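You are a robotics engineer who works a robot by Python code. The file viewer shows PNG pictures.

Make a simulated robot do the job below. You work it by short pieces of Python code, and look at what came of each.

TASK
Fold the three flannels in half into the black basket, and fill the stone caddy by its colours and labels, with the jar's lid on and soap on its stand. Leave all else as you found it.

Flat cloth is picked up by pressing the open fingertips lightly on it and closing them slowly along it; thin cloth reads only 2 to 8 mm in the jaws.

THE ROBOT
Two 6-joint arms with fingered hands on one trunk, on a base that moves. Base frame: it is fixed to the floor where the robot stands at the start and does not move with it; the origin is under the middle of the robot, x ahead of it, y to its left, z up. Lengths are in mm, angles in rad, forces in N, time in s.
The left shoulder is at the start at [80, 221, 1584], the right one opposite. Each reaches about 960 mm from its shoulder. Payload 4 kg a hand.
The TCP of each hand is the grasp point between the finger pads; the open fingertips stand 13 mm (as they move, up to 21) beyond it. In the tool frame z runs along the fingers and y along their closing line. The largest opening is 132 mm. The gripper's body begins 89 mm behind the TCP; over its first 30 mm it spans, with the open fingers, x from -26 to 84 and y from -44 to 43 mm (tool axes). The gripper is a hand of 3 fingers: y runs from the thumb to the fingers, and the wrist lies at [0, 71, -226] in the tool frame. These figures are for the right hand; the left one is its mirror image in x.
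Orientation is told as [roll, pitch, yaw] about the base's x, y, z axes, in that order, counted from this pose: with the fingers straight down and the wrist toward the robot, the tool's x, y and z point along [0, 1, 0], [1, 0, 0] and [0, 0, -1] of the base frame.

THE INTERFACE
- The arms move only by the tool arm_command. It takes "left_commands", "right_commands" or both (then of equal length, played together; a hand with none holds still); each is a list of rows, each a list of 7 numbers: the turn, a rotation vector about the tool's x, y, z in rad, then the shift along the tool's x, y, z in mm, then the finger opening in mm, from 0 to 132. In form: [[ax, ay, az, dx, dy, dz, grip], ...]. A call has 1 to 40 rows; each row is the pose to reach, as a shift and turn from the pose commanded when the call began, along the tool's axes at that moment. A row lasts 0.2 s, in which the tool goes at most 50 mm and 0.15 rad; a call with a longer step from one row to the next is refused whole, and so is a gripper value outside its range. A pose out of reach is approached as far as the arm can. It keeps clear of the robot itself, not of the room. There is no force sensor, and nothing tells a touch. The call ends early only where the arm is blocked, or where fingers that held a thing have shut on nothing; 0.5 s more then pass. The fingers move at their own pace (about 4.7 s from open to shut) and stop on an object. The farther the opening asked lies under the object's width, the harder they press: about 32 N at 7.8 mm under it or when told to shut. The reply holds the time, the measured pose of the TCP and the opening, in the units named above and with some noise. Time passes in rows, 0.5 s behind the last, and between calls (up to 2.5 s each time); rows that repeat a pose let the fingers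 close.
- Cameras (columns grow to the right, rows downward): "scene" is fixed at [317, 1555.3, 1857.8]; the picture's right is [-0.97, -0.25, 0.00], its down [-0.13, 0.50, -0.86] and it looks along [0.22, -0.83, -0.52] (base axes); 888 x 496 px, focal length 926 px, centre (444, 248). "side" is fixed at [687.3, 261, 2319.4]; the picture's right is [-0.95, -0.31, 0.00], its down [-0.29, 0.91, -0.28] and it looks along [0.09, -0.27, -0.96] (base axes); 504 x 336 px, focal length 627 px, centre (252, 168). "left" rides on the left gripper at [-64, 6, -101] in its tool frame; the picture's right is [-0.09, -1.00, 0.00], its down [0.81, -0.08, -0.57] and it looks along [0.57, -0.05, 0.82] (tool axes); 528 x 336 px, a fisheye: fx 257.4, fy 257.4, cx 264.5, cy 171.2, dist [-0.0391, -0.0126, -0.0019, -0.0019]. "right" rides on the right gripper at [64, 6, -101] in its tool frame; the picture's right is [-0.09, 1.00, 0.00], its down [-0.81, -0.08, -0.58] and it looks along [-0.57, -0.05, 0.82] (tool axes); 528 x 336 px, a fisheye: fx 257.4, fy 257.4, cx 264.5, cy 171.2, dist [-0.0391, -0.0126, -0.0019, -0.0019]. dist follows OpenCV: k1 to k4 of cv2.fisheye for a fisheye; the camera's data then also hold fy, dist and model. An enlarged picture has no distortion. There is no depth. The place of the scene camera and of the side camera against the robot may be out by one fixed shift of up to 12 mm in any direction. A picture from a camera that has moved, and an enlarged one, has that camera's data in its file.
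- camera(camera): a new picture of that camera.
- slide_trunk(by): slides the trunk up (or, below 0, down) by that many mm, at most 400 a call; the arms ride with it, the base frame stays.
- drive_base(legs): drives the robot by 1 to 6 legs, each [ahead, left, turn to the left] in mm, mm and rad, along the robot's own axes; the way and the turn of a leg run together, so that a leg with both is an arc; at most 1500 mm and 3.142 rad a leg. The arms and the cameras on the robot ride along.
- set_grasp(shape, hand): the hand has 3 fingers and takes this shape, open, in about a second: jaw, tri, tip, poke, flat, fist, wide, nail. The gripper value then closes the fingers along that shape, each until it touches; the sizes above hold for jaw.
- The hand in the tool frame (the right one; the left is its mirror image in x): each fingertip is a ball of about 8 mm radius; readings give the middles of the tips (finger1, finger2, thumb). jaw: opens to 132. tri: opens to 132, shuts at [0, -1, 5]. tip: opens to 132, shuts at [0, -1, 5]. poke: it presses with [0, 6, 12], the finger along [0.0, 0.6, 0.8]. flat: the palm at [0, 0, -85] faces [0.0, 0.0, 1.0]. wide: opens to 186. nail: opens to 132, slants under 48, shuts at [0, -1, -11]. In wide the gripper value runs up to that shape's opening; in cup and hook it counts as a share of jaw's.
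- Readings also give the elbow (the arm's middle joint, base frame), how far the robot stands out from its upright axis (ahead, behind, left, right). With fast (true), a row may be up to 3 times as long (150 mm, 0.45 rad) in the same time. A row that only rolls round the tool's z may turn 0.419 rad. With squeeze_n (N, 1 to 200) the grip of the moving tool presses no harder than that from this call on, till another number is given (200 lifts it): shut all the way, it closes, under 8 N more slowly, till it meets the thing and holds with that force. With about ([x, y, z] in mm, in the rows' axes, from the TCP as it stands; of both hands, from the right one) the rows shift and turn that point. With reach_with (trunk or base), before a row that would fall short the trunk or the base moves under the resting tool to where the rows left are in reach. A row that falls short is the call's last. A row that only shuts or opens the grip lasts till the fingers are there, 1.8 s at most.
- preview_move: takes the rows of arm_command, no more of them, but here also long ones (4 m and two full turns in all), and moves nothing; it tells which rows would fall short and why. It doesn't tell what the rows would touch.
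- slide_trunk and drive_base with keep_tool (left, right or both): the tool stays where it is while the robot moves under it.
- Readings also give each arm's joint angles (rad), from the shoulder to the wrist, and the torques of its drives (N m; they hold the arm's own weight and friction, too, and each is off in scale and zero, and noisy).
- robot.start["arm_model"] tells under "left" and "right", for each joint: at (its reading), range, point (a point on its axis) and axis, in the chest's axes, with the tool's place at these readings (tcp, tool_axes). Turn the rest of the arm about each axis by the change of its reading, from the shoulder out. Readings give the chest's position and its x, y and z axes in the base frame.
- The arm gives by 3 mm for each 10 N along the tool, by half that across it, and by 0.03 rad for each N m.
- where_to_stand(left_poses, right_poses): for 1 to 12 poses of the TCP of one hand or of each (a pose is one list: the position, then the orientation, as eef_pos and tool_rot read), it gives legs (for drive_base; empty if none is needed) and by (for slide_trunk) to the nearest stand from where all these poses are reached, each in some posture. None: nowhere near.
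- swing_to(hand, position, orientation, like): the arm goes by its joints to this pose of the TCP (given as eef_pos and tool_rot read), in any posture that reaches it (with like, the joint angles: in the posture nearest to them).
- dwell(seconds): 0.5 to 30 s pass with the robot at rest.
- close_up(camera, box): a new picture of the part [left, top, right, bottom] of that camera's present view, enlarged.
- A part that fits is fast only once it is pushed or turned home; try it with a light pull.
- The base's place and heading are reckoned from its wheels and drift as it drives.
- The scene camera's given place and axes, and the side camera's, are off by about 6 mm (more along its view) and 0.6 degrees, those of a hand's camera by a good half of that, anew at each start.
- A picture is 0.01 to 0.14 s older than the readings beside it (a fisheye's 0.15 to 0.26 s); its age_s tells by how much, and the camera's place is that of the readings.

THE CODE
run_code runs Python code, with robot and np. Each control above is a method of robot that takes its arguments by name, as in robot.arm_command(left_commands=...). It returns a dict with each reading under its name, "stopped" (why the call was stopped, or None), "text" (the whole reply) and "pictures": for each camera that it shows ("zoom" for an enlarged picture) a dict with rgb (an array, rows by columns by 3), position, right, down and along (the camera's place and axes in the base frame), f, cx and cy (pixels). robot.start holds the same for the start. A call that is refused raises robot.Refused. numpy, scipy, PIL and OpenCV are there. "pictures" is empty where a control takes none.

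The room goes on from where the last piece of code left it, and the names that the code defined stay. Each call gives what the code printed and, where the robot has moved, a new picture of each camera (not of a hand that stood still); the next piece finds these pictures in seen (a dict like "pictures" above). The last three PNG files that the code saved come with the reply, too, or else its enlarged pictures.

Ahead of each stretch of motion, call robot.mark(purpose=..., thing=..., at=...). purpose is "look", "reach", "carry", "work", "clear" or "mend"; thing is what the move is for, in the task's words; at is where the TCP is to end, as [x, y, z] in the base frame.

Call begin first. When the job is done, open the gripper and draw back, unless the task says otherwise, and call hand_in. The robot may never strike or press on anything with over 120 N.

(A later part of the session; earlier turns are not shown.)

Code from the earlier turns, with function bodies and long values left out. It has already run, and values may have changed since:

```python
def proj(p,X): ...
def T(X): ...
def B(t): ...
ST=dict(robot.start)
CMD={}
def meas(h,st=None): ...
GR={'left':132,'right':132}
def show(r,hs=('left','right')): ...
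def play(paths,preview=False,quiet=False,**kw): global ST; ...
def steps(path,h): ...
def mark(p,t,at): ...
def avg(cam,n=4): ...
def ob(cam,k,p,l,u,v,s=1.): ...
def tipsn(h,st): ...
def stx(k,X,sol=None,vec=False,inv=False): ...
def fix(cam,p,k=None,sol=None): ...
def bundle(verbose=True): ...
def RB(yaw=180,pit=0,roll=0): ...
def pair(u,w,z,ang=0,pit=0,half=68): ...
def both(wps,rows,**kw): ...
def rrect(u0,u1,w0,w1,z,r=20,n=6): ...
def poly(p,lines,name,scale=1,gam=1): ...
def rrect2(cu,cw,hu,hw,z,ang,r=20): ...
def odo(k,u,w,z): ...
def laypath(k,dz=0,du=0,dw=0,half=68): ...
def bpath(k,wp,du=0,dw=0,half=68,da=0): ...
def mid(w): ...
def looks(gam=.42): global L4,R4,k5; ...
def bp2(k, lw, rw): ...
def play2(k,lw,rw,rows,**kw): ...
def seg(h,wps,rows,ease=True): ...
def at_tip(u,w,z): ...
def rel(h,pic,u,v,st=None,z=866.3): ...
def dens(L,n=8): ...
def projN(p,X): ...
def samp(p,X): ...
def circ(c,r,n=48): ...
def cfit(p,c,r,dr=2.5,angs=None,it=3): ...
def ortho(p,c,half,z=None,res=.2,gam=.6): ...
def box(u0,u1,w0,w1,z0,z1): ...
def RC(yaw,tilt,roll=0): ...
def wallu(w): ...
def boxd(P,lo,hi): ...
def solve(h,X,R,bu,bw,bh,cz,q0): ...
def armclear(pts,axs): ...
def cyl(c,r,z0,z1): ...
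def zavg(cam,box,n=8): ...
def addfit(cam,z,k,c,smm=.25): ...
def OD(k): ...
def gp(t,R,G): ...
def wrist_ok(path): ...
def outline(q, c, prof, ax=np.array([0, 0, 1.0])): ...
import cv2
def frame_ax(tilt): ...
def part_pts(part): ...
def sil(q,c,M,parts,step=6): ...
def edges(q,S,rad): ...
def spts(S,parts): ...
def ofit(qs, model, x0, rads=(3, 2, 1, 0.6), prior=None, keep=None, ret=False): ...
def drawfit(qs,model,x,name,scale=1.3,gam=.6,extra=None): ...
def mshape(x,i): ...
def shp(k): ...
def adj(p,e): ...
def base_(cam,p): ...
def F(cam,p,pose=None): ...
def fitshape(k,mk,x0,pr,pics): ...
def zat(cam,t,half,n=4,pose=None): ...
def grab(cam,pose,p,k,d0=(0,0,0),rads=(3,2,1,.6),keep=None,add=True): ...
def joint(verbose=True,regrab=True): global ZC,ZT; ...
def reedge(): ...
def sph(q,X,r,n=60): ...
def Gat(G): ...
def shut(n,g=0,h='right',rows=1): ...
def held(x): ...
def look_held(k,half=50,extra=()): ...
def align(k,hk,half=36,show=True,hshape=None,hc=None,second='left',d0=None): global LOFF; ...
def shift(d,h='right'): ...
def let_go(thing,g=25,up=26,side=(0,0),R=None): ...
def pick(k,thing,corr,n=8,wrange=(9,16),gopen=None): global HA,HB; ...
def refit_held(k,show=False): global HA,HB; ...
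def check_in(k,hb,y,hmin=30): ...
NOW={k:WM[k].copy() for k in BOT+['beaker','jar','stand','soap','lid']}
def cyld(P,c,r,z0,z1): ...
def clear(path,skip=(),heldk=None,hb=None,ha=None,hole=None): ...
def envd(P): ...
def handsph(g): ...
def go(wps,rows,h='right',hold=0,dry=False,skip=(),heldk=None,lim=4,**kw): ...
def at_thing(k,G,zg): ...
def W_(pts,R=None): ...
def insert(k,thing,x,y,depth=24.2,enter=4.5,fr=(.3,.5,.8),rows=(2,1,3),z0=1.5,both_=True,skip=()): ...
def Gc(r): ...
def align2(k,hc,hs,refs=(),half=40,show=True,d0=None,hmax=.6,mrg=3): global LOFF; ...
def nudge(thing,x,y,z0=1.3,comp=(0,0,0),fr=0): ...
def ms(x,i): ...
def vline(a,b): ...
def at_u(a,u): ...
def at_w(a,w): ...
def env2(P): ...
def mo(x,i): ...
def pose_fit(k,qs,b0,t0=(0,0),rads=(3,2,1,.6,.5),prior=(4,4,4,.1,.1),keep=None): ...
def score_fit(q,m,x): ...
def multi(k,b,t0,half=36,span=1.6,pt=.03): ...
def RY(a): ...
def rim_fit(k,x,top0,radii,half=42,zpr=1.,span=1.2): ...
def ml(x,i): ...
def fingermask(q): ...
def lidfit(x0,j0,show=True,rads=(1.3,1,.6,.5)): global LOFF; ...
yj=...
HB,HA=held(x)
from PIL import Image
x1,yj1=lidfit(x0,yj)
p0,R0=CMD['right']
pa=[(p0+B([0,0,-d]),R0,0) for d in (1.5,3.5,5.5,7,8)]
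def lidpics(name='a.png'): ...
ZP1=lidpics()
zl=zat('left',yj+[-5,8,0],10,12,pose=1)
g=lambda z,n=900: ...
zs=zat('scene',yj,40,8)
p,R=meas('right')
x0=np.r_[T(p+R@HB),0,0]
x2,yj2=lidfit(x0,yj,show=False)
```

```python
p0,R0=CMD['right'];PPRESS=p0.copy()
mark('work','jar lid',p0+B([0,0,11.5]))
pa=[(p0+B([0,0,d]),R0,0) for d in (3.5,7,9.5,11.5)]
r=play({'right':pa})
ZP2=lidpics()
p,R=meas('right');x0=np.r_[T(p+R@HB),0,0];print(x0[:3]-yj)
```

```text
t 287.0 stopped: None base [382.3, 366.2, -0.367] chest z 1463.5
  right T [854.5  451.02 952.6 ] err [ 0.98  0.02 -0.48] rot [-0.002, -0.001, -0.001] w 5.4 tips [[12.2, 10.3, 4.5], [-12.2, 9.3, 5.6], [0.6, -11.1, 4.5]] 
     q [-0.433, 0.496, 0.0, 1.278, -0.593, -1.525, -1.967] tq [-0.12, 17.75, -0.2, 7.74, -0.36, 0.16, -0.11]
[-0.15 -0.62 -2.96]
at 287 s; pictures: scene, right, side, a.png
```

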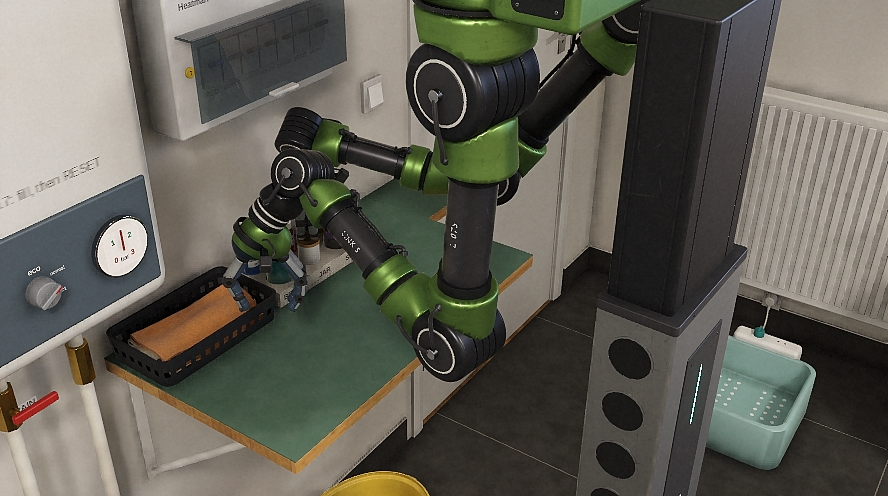

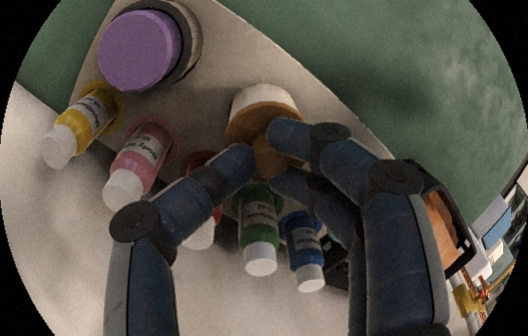

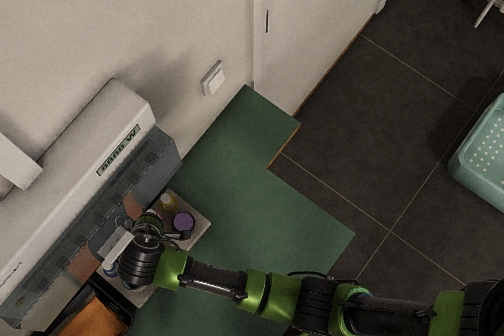

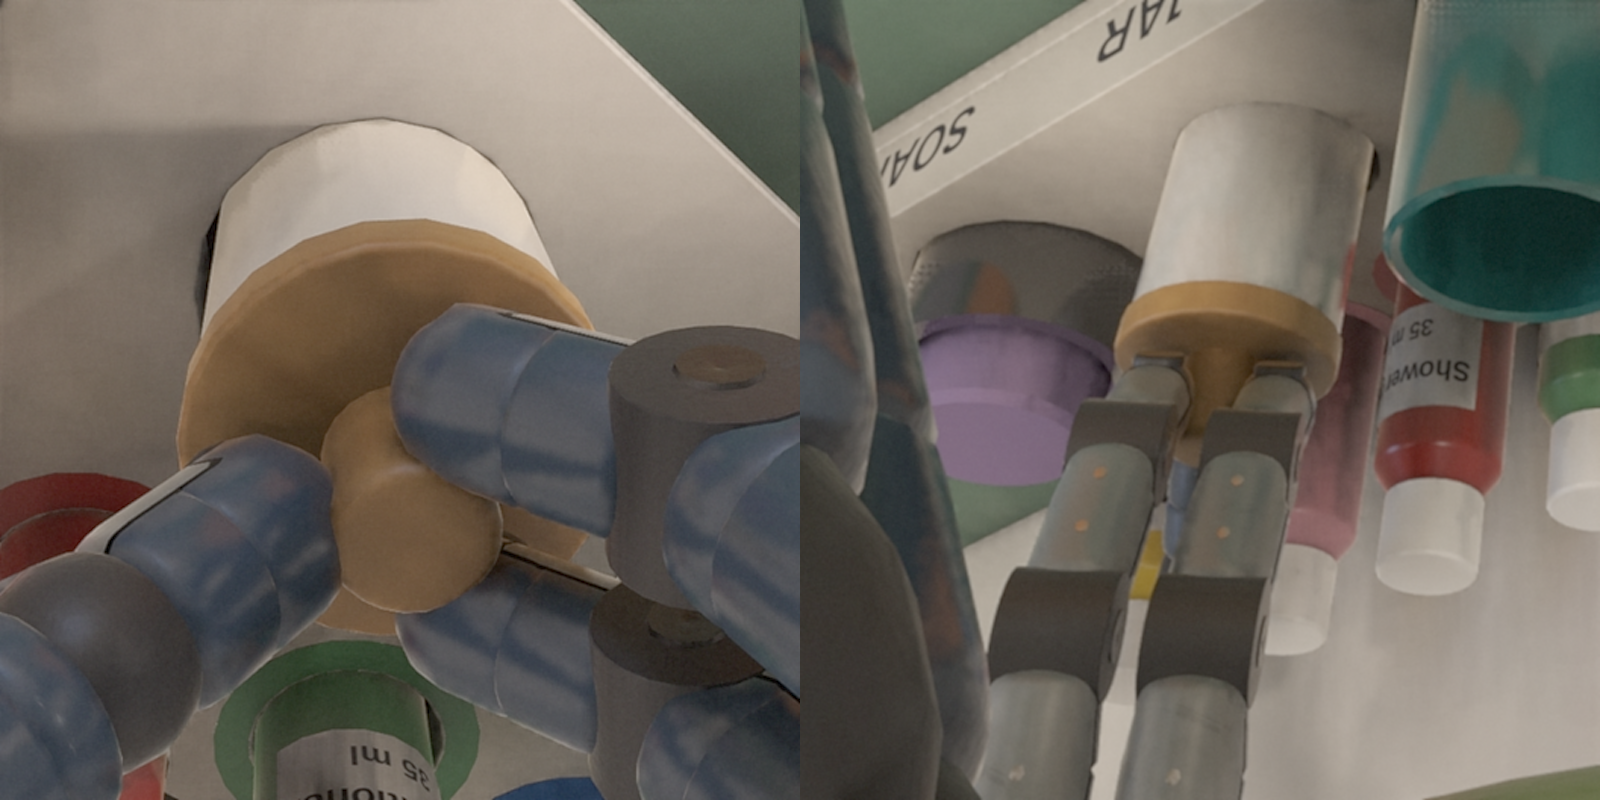

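```python
p0,R0=CMD['right']
mark('work','jar lid',p0+B([0.3,0,-5]))
pa=[(p0+B([0.3*d/5,0,-d]),R0,0) for d in (2.2,4,5)]
r=play({'right':pa})
ZP3=lidpics()
p,R=meas('right');x0=np.r_[T(p+R@HB),0,0];print(x0[:3]-yj)
print({k:np.round(v,1) if not isinstance(v,(dict,tuple,list)) else v for k,v in NOW.items()})
```

```text
t 287.8 stopped: None base [382.3, 366.2, -0.367] chest z 1463.6
  right T [854.78 451.13 949.3 ] err [0.96 0.13 1.22] rot [-0.002, -0.001, -0.001] w 5.4 tips [[12.2, 10.3, 4.5], [-12.2, 9.3, 5.6], [0.6, -10.7, 3.9]] 
     q [-0.433, 0.497, 0.0, 1.265, -0.593, -1.517, -1.962] tq [0.92, 17.84, -0.35, 5.53, -0.39, 0.31, 0.01]
[ 0.13 -0.51 -6.26]
{'pink': array([914.9, 401.3, 869.1]), 'yellow': array([915.1, 353.3, 869.1]), 'green': array([914.4, 497.2, 869.1]), 'blue': array([914.2, 545.1, 869.1]), 'red': array([914.7, 449.3, 869.1]), 'beaker': array([853.1, 532. , 869.7]), 'jar': array([853.6, 452. , 869.7]), 'stand': array([853.9, 369. , 869.3]), 'soap': array([853.9, 369. , 905.2]), 'lid': array([870. ,  16.1, 861.6])}
at 288 s; pictures: scene, right, side, a.png
```

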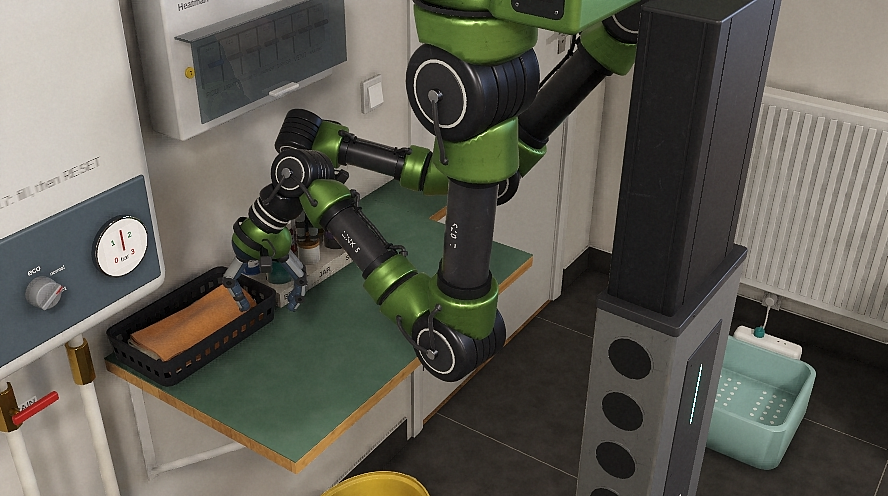

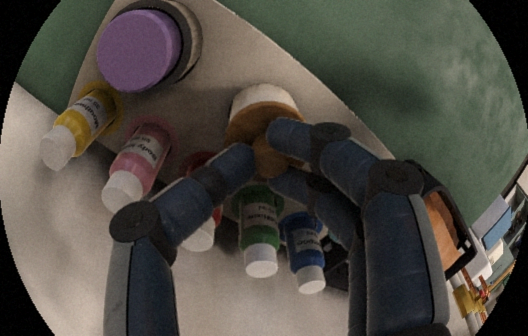

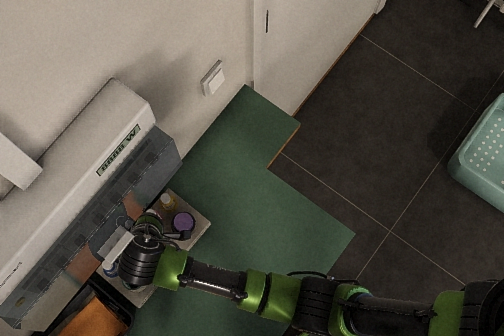

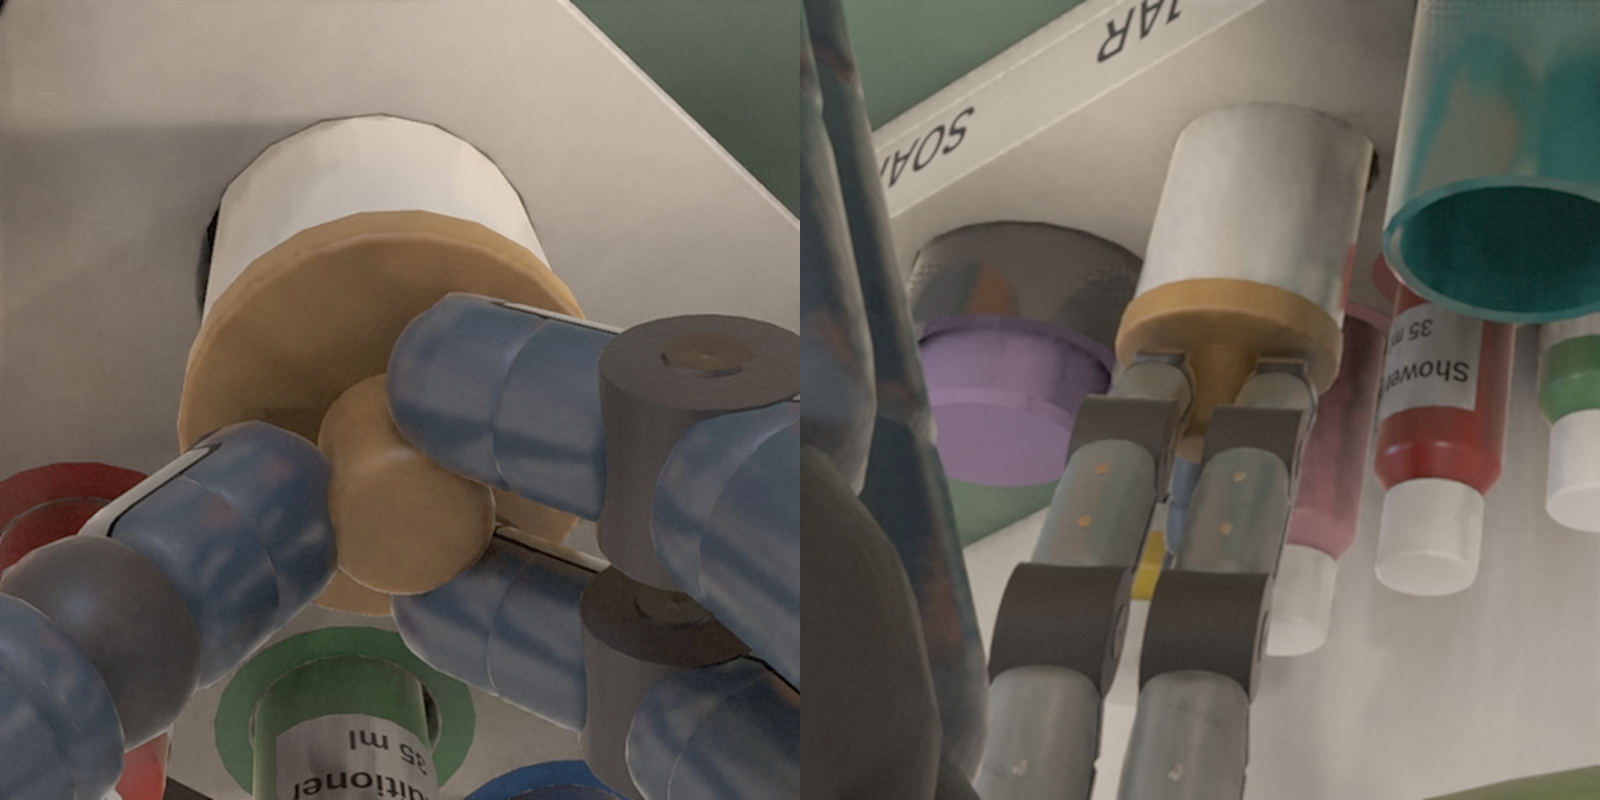

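```python
ZP4=lidpics()
Image.fromarray(np.hstack([g(z[1],1000)[200:620,330:750] for z in (ZP1,ZP2,ZP3,ZP4)])).save('b.png')
NOW['lid']=np.array([852.6,452.9,923.7])
p0,R0=CMD['right'];print(T(p0))
r=robot.camera(camera='right');print(r['text'][:700])
```

```text
[853.82 451.   948.08]
taken
at 288 s; pictures: a.png, b.png
```

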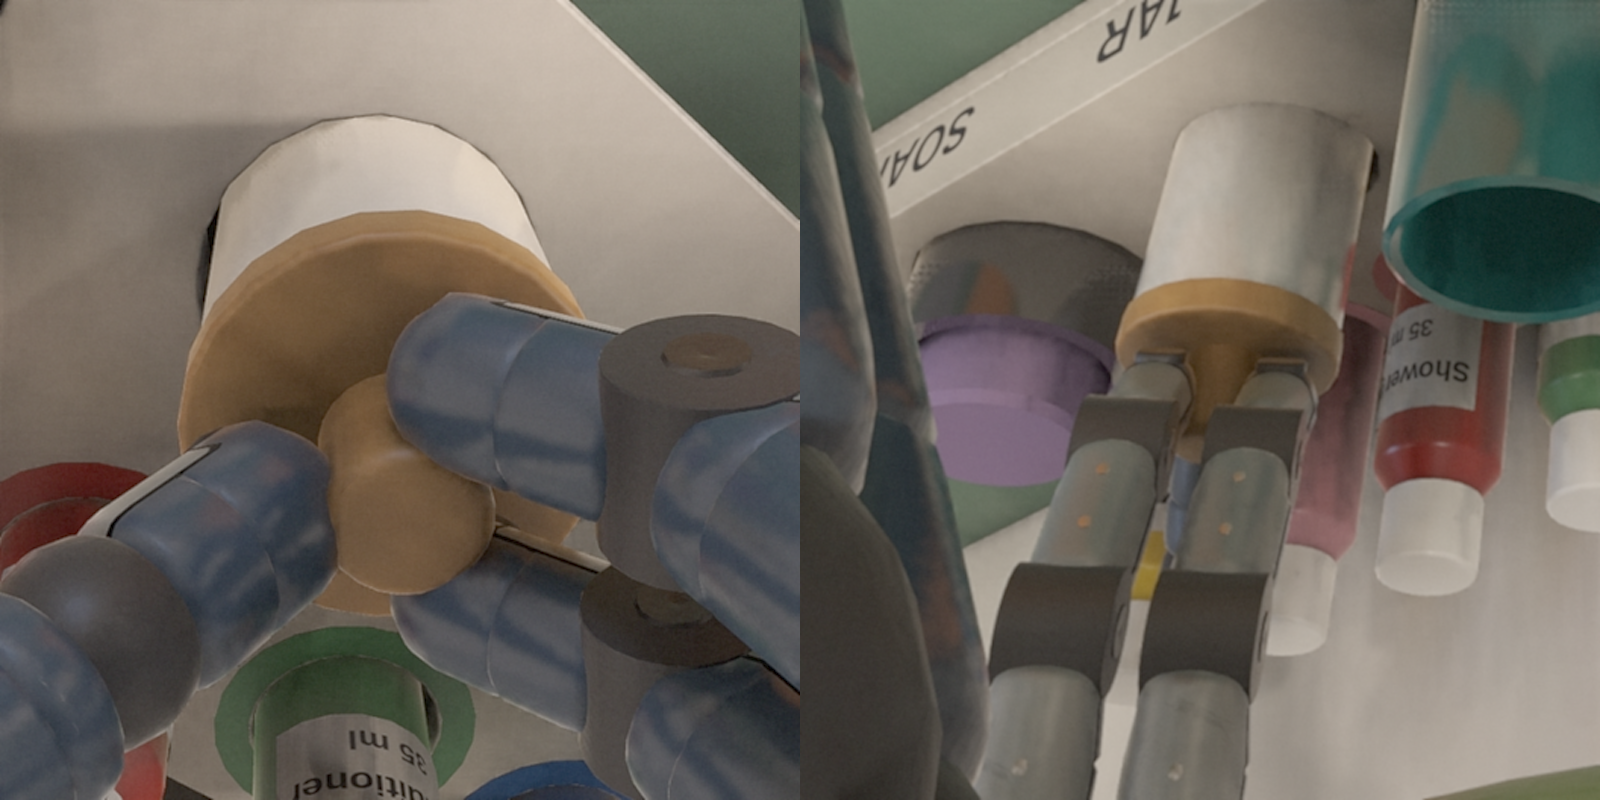

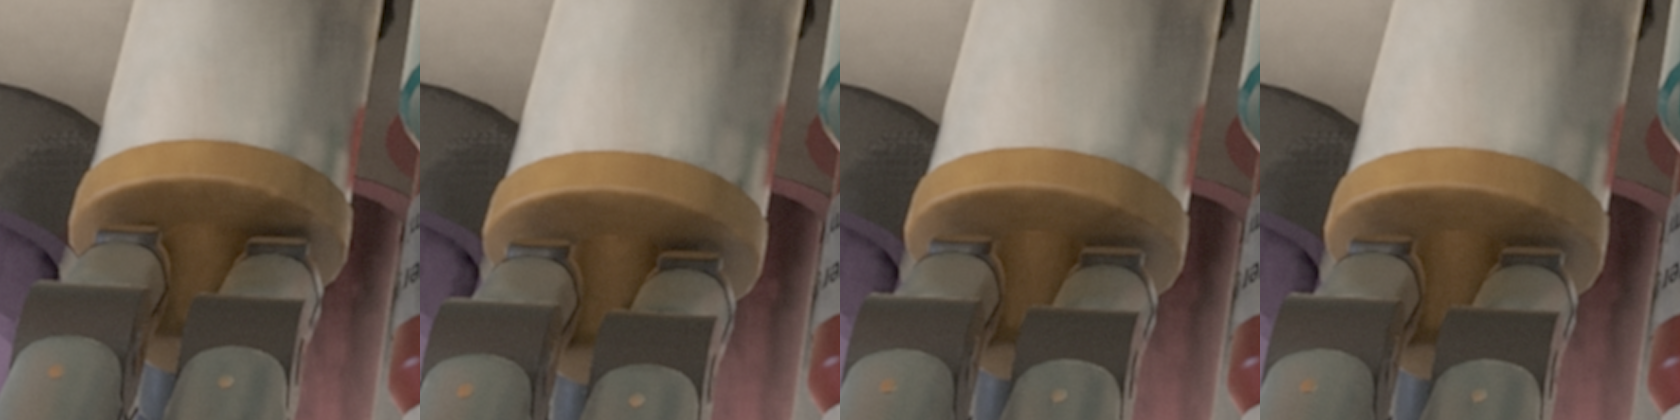

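```python
pic=robot.camera(camera='left')['pictures']['left'];print({k:v for k,v in pic.items() if k!='rgb'})
def lidedge(z):
    a=z['rgb'].astype(float);c=a[...,0]-a[...,2];out=[]
    for xx in (270,290,310):
        col=c[150:230,xx-4:xx+5].mean(1);th=(col[:10].mean()+col.max())/2;i=np.argmax(col>th);out.append(150+i-1+(th-col[i-1])/(col[i]-col[i-1]))
    return np.round(out,2)
for z in (ZP1,ZP2,ZP3,ZP4): print(lidedge(z[1]),z[1]['f'],z[1].get('age_s'))
q=F('left',ZP4[1],1);print(proj(q,B(yj))-proj(q,B(yj+[0,0,1])),proj(q,B(yj))-proj(q,B(yj+[1,0,0])),proj(q,B(yj))-proj(q,B(yj+[0,1,0])))
p0,R0=CMD['right'];t0=T(p0)
GR_=GR['right'];GR['right']=24
for end in ([700,400,1000],[690,380,1000]):
    wps=[(B(t0+[0,0,16]),R0,24),(B(t0+[-14,-2,28]),R0,26),(B([800,435,985]),R0,36),(B(end),R0,60)]
    try: go(wps,[2,1,2,4],dry=True,skip=('lid',))
    except AssertionError as e: print('fail',e)
    print(clear(seg('right',wps,[2,1,2,4])))
GR['right']=GR_
```

```text
{'position': array([ 864.9,  483.4, 1104.8]), 'right': array([ 0.87,  0.49, -0.  ]), 'down': array([ 0.4 , -0.71,  0.58]), 'along': array([ 0.28, -0.5 , -0.82]), 'f': 257.4, 'cx': 264.5, 'cy': 171.2, 'fy': 257.4, 'dist': array([-0.04, -0.01, -0.  , -0.  ]), 'model': 'fisheye', 'age_s': 0.221}
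[179.13 179.42 182.96] 1162.8 0.223
[184.84 185.63 190.03] 1161.4 0.238
[183.03 183.74 188.08] 1161.4 0.221
[183.   183.7  188.04] 1161.4 0.221
[ 0.69 -3.34] [-2.47 -1.25] [-2.2   1.06]
steps [35.31  0.  ] arm [6.9, 0.2] {'jar': (4.6, 0), 'beaker': (18.6, 0), 'pink': (19.7, 0), 'red': (23.0, 0)}
{'lid': (-1.5, 0), 'jar': (4.6, 0), 'beaker': (18.6, 0), 'pink': (19.7, 0), 'red': (23.0, 0)}
steps [41.05  0.  ] arm [6.9, 0.21] {'jar': (4.6, 0), 'beaker': (18.6, 0), 'pink': (19.7, 0), 'red': (23.0, 0)}
{'lid': (-1.5, 0), 'jar': (4.6, 0), 'beaker': (18.6, 0), 'pink': (19.7, 0), 'red': (23.0, 0)}
at 288 s; pictures: none, as the robot has not moved
```

```python
r=robot.dwell(seconds=0.5);ST=r;show(r,['right'])
ZP5=lidpics();print(lidedge(ZP1[1]),lidedge(ZP5[1]))
Image.fromarray(np.hstack([g(z[1],1600)[380:700,560:1140] for z in (ZP1,ZP2,ZP5)])).save('b.png')
```

```text
t 288.3 stopped: None base [382.3, 366.2, -0.367] chest z 1463.6
  right T [854.84 451.26 949.2 ] err [1.02 0.26 1.12] rot [-0.002, -0.001, -0.001] w 5.4 tips [[12.2, 10.3, 4.5], [-12.2, 9.3, 5.6], [0.6, -10.7, 3.9]] 
     q [-0.433, 0.497, 0.0, 1.264, -0.593, -1.515, -1.962] tq [0.81, 17.05, 0.14, 6.0, -0.41, 0.21, -0.05]
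[179.13 179.42 182.96] [179.28 179.57 183.24]
at 288 s; pictures: scene, side, a.png, b.png
```

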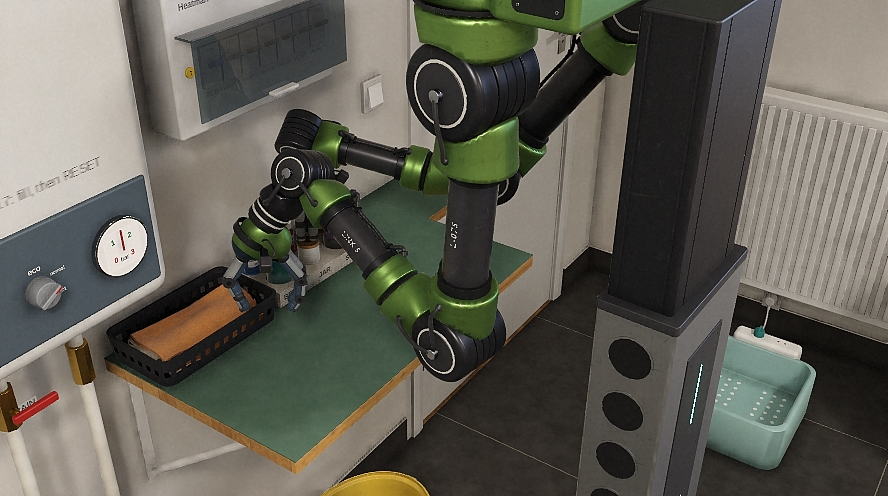

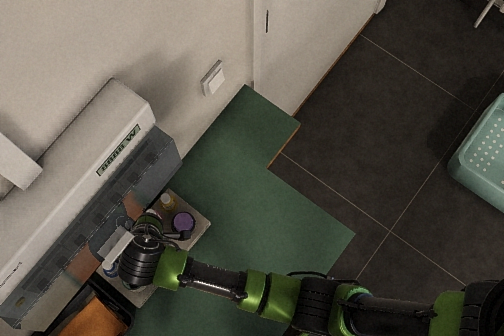

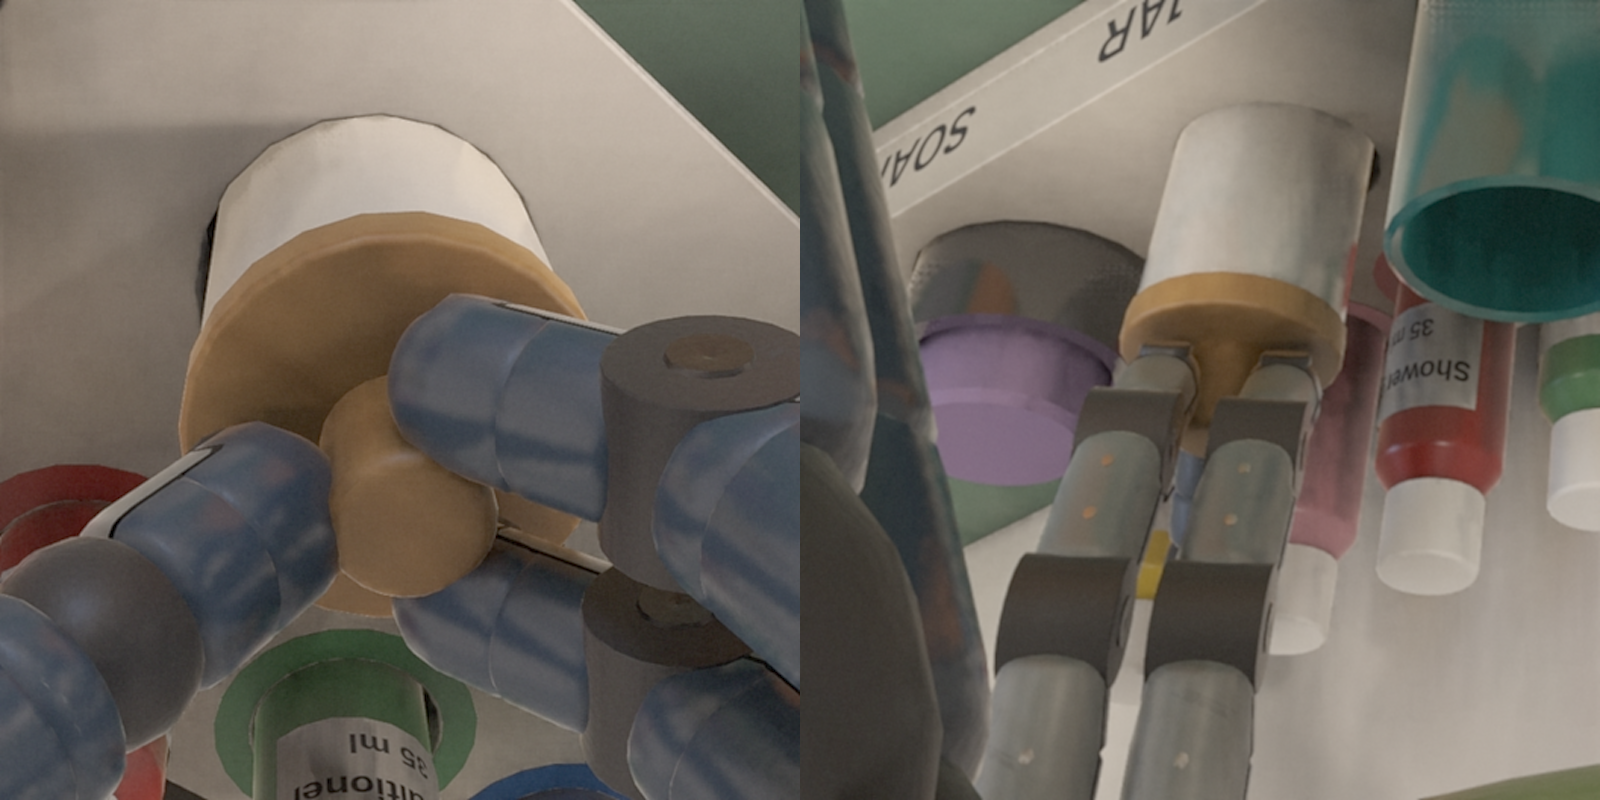

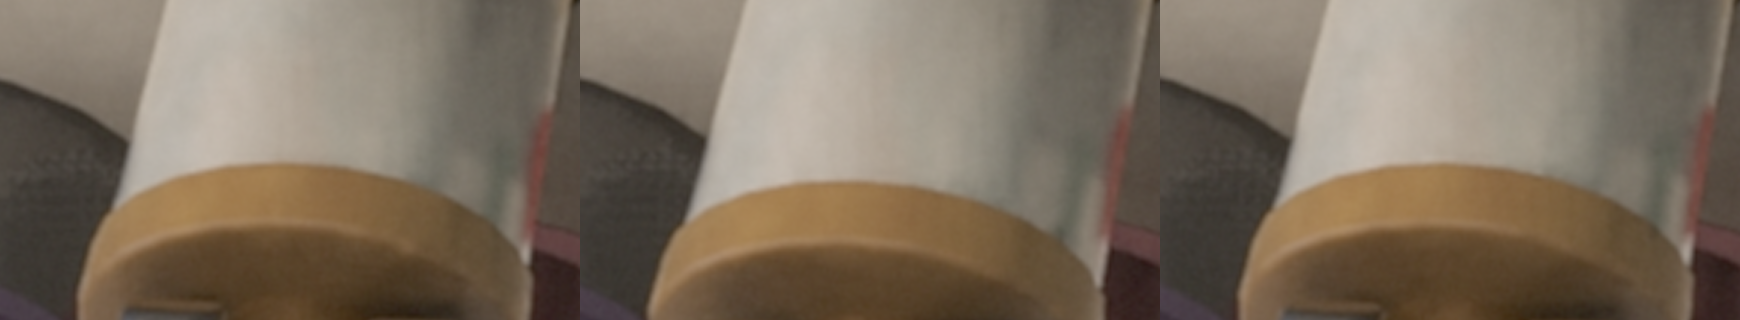

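```python
p0,R0=CMD['right'];t0=T(p0);end=[700,400,1000]
GR_=GR['right'];GR['right']=24
wps=[(B(t0+[0,0,16]),R0,24),(B(t0+[-14,-2,28]),R0,26),(B([800,435,985]),R0,36),(B(end),R0,60)]
pa=seg('right',wps,[2,1,2,4]);GR['right']=GR_
pa=[(p0,R0,24)]+pa
print(steps(pa,'right'),clear(pa,('lid',)))
mark('clear','jar lid',B(end))
r=play({'right':pa})
```

```text
(np.float64(35.311240020964135), 0.0) {'jar': (4.6, 1), 'beaker': (18.6, 1), 'pink': (19.7, 1), 'red': (23.0, 1)}
t 291.6 stopped: None base [382.3, 366.2, -0.367] chest z 1463.6
  right T [701.01 399.97 999.8 ] err [ 1.01 -0.03 -0.2 ] rot [-0.002, -0.003, -0.001] w 59.4 tips [[11.7, 37.3, 5.1], [-12.0, 38.4, 5.1], [0.2, -38.7, 3.4]] 
     q [-0.478, 0.108, 0.0, 1.976, -0.623, -1.805, -2.11] tq [0.06, 10.64, 0.1, 6.35, -0.39, 0.22, 0.0]
at 292 s; pictures: scene, right, side
```

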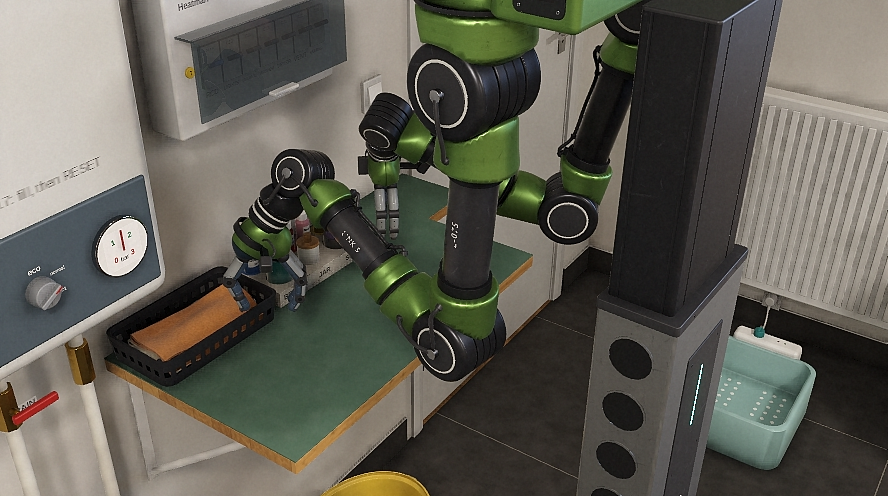

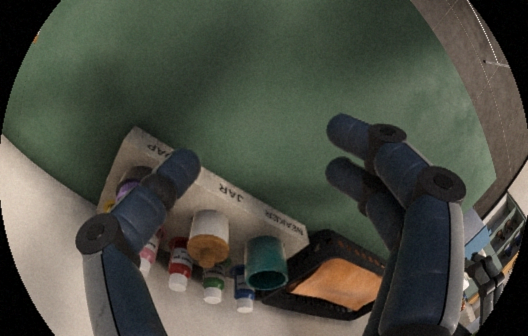

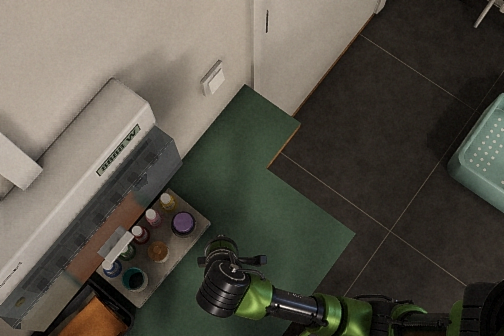

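```python
def gg(z,W,gam=.65,rot=False):
    a=z['rgb'].astype(np.float32);H=int(W*a.shape[0]/a.shape[1]);a=np.clip(255*(cv2.resize(a,(W,H),interpolation=cv2.INTER_CUBIC)/255).clip(0,1)**gam,0,255).astype(np.uint8)
    return a[::-1,::-1] if rot else a
zl=zat('left',[880,450,910],140,8,pose=1);zr=zat('right',[880,450,910],140,8)
Image.fromarray(np.hstack([gg(zl,850,rot=True),gg(zr,850,rot=True)])).save('a.png')
zs=zavg('side',[85,175,245,315],8);zb=zavg('scene',[90,255,290,390],6)
a,b=gg(zs,800),gg(zb,950,.8);H=max(a.shape[0],b.shape[0]);pad=lambda i:np.pad(i,((0,H-i.shape[0]),(0,0),(0,0)))
Image.fromarray(np.hstack([pad(a),pad(b)])).save('b.png')
s0=robot.start['pictures'];n1=robot.camera(camera='scene')['pictures']['scene']['rgb'];n2=robot.camera(camera='side')['pictures']['side']['rgb']
top=np.hstack([s0['scene']['rgb'],n1]);bot=np.hstack([cv2.resize(s0['side']['rgb'],(888,592)),cv2.resize(n2,(888,592))])
Image.fromarray(np.vstack([top,bot]).astype(np.uint8)).save('c.png')
```

```text
at 292 s; pictures: a.png, b.png, c.png
```

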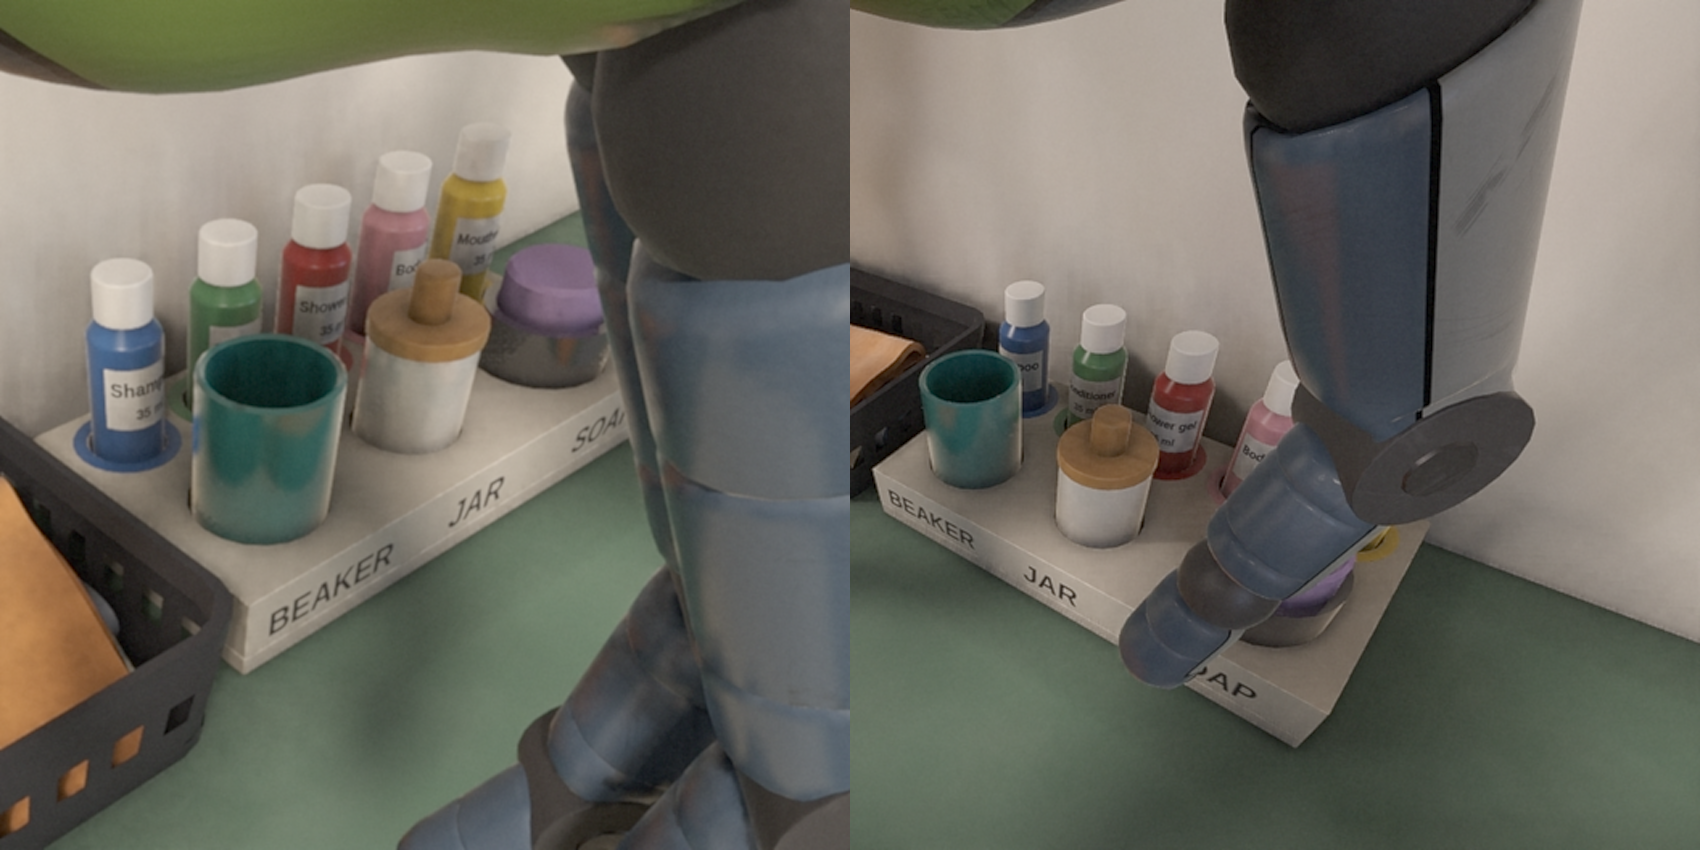

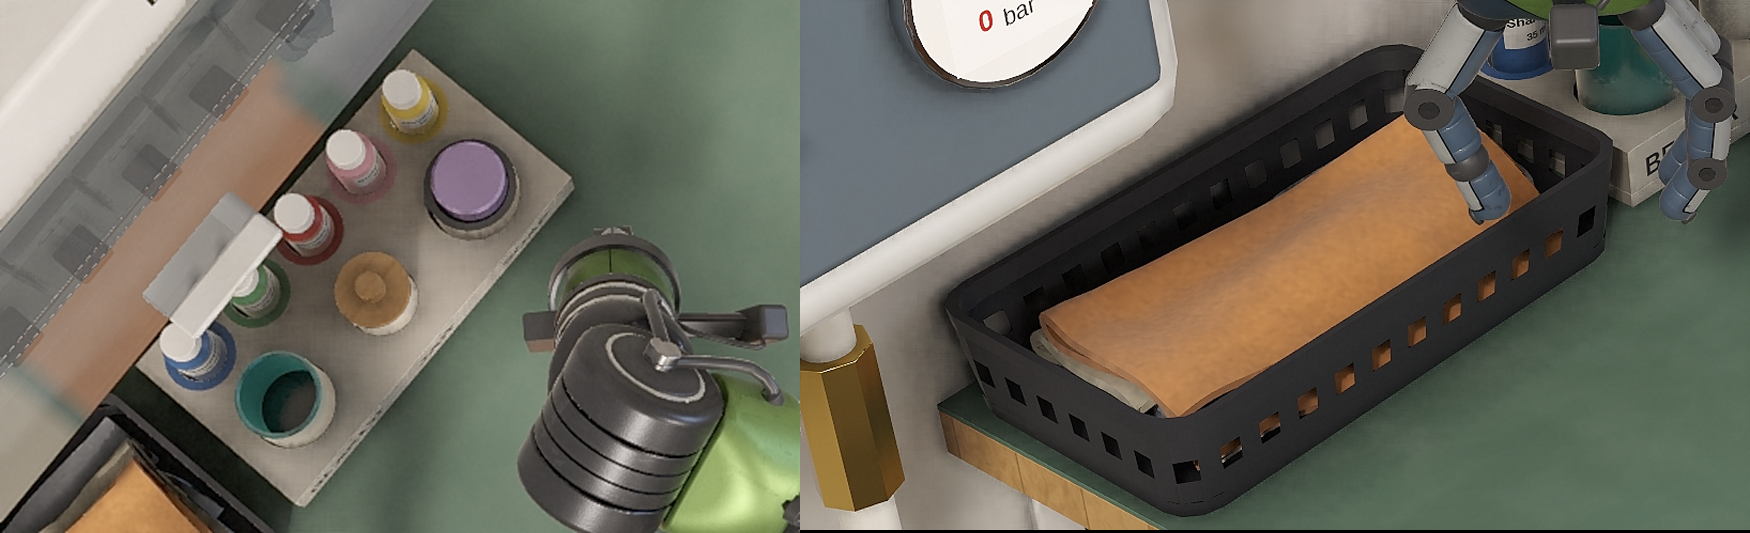

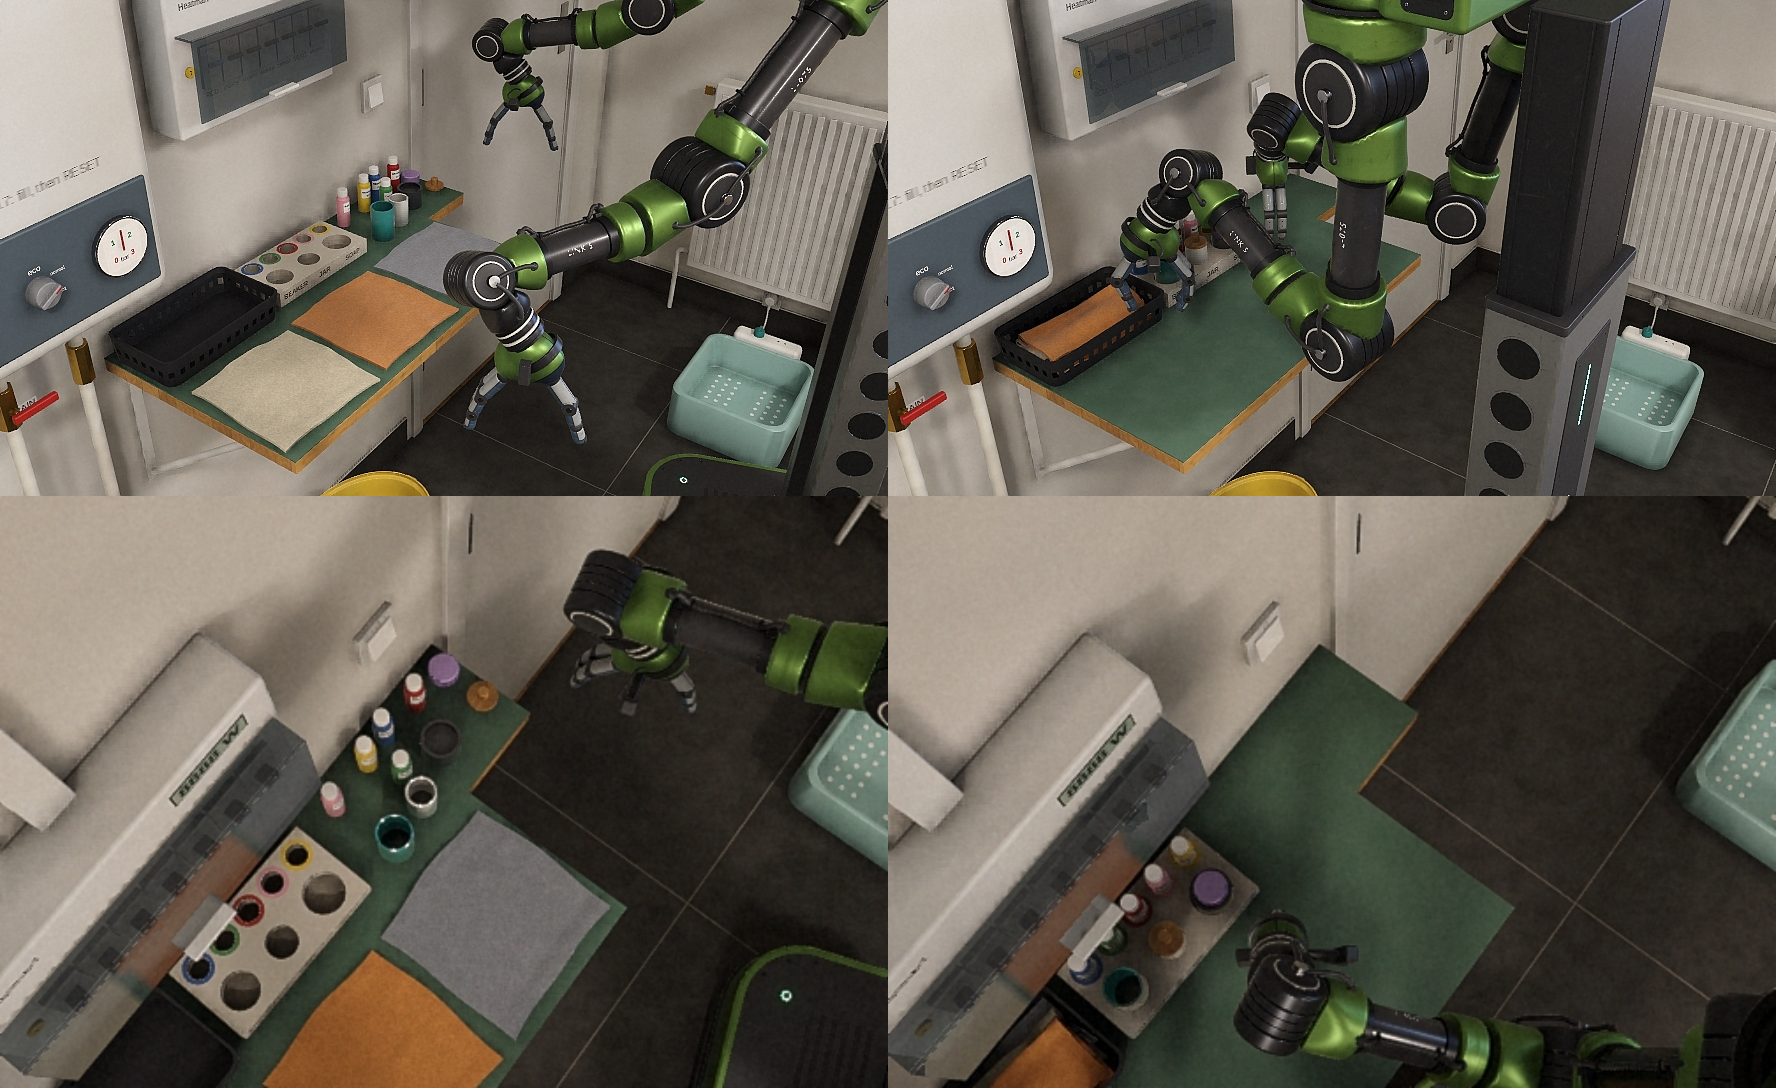

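Request:
hand_in()

```text
Handed in.
```

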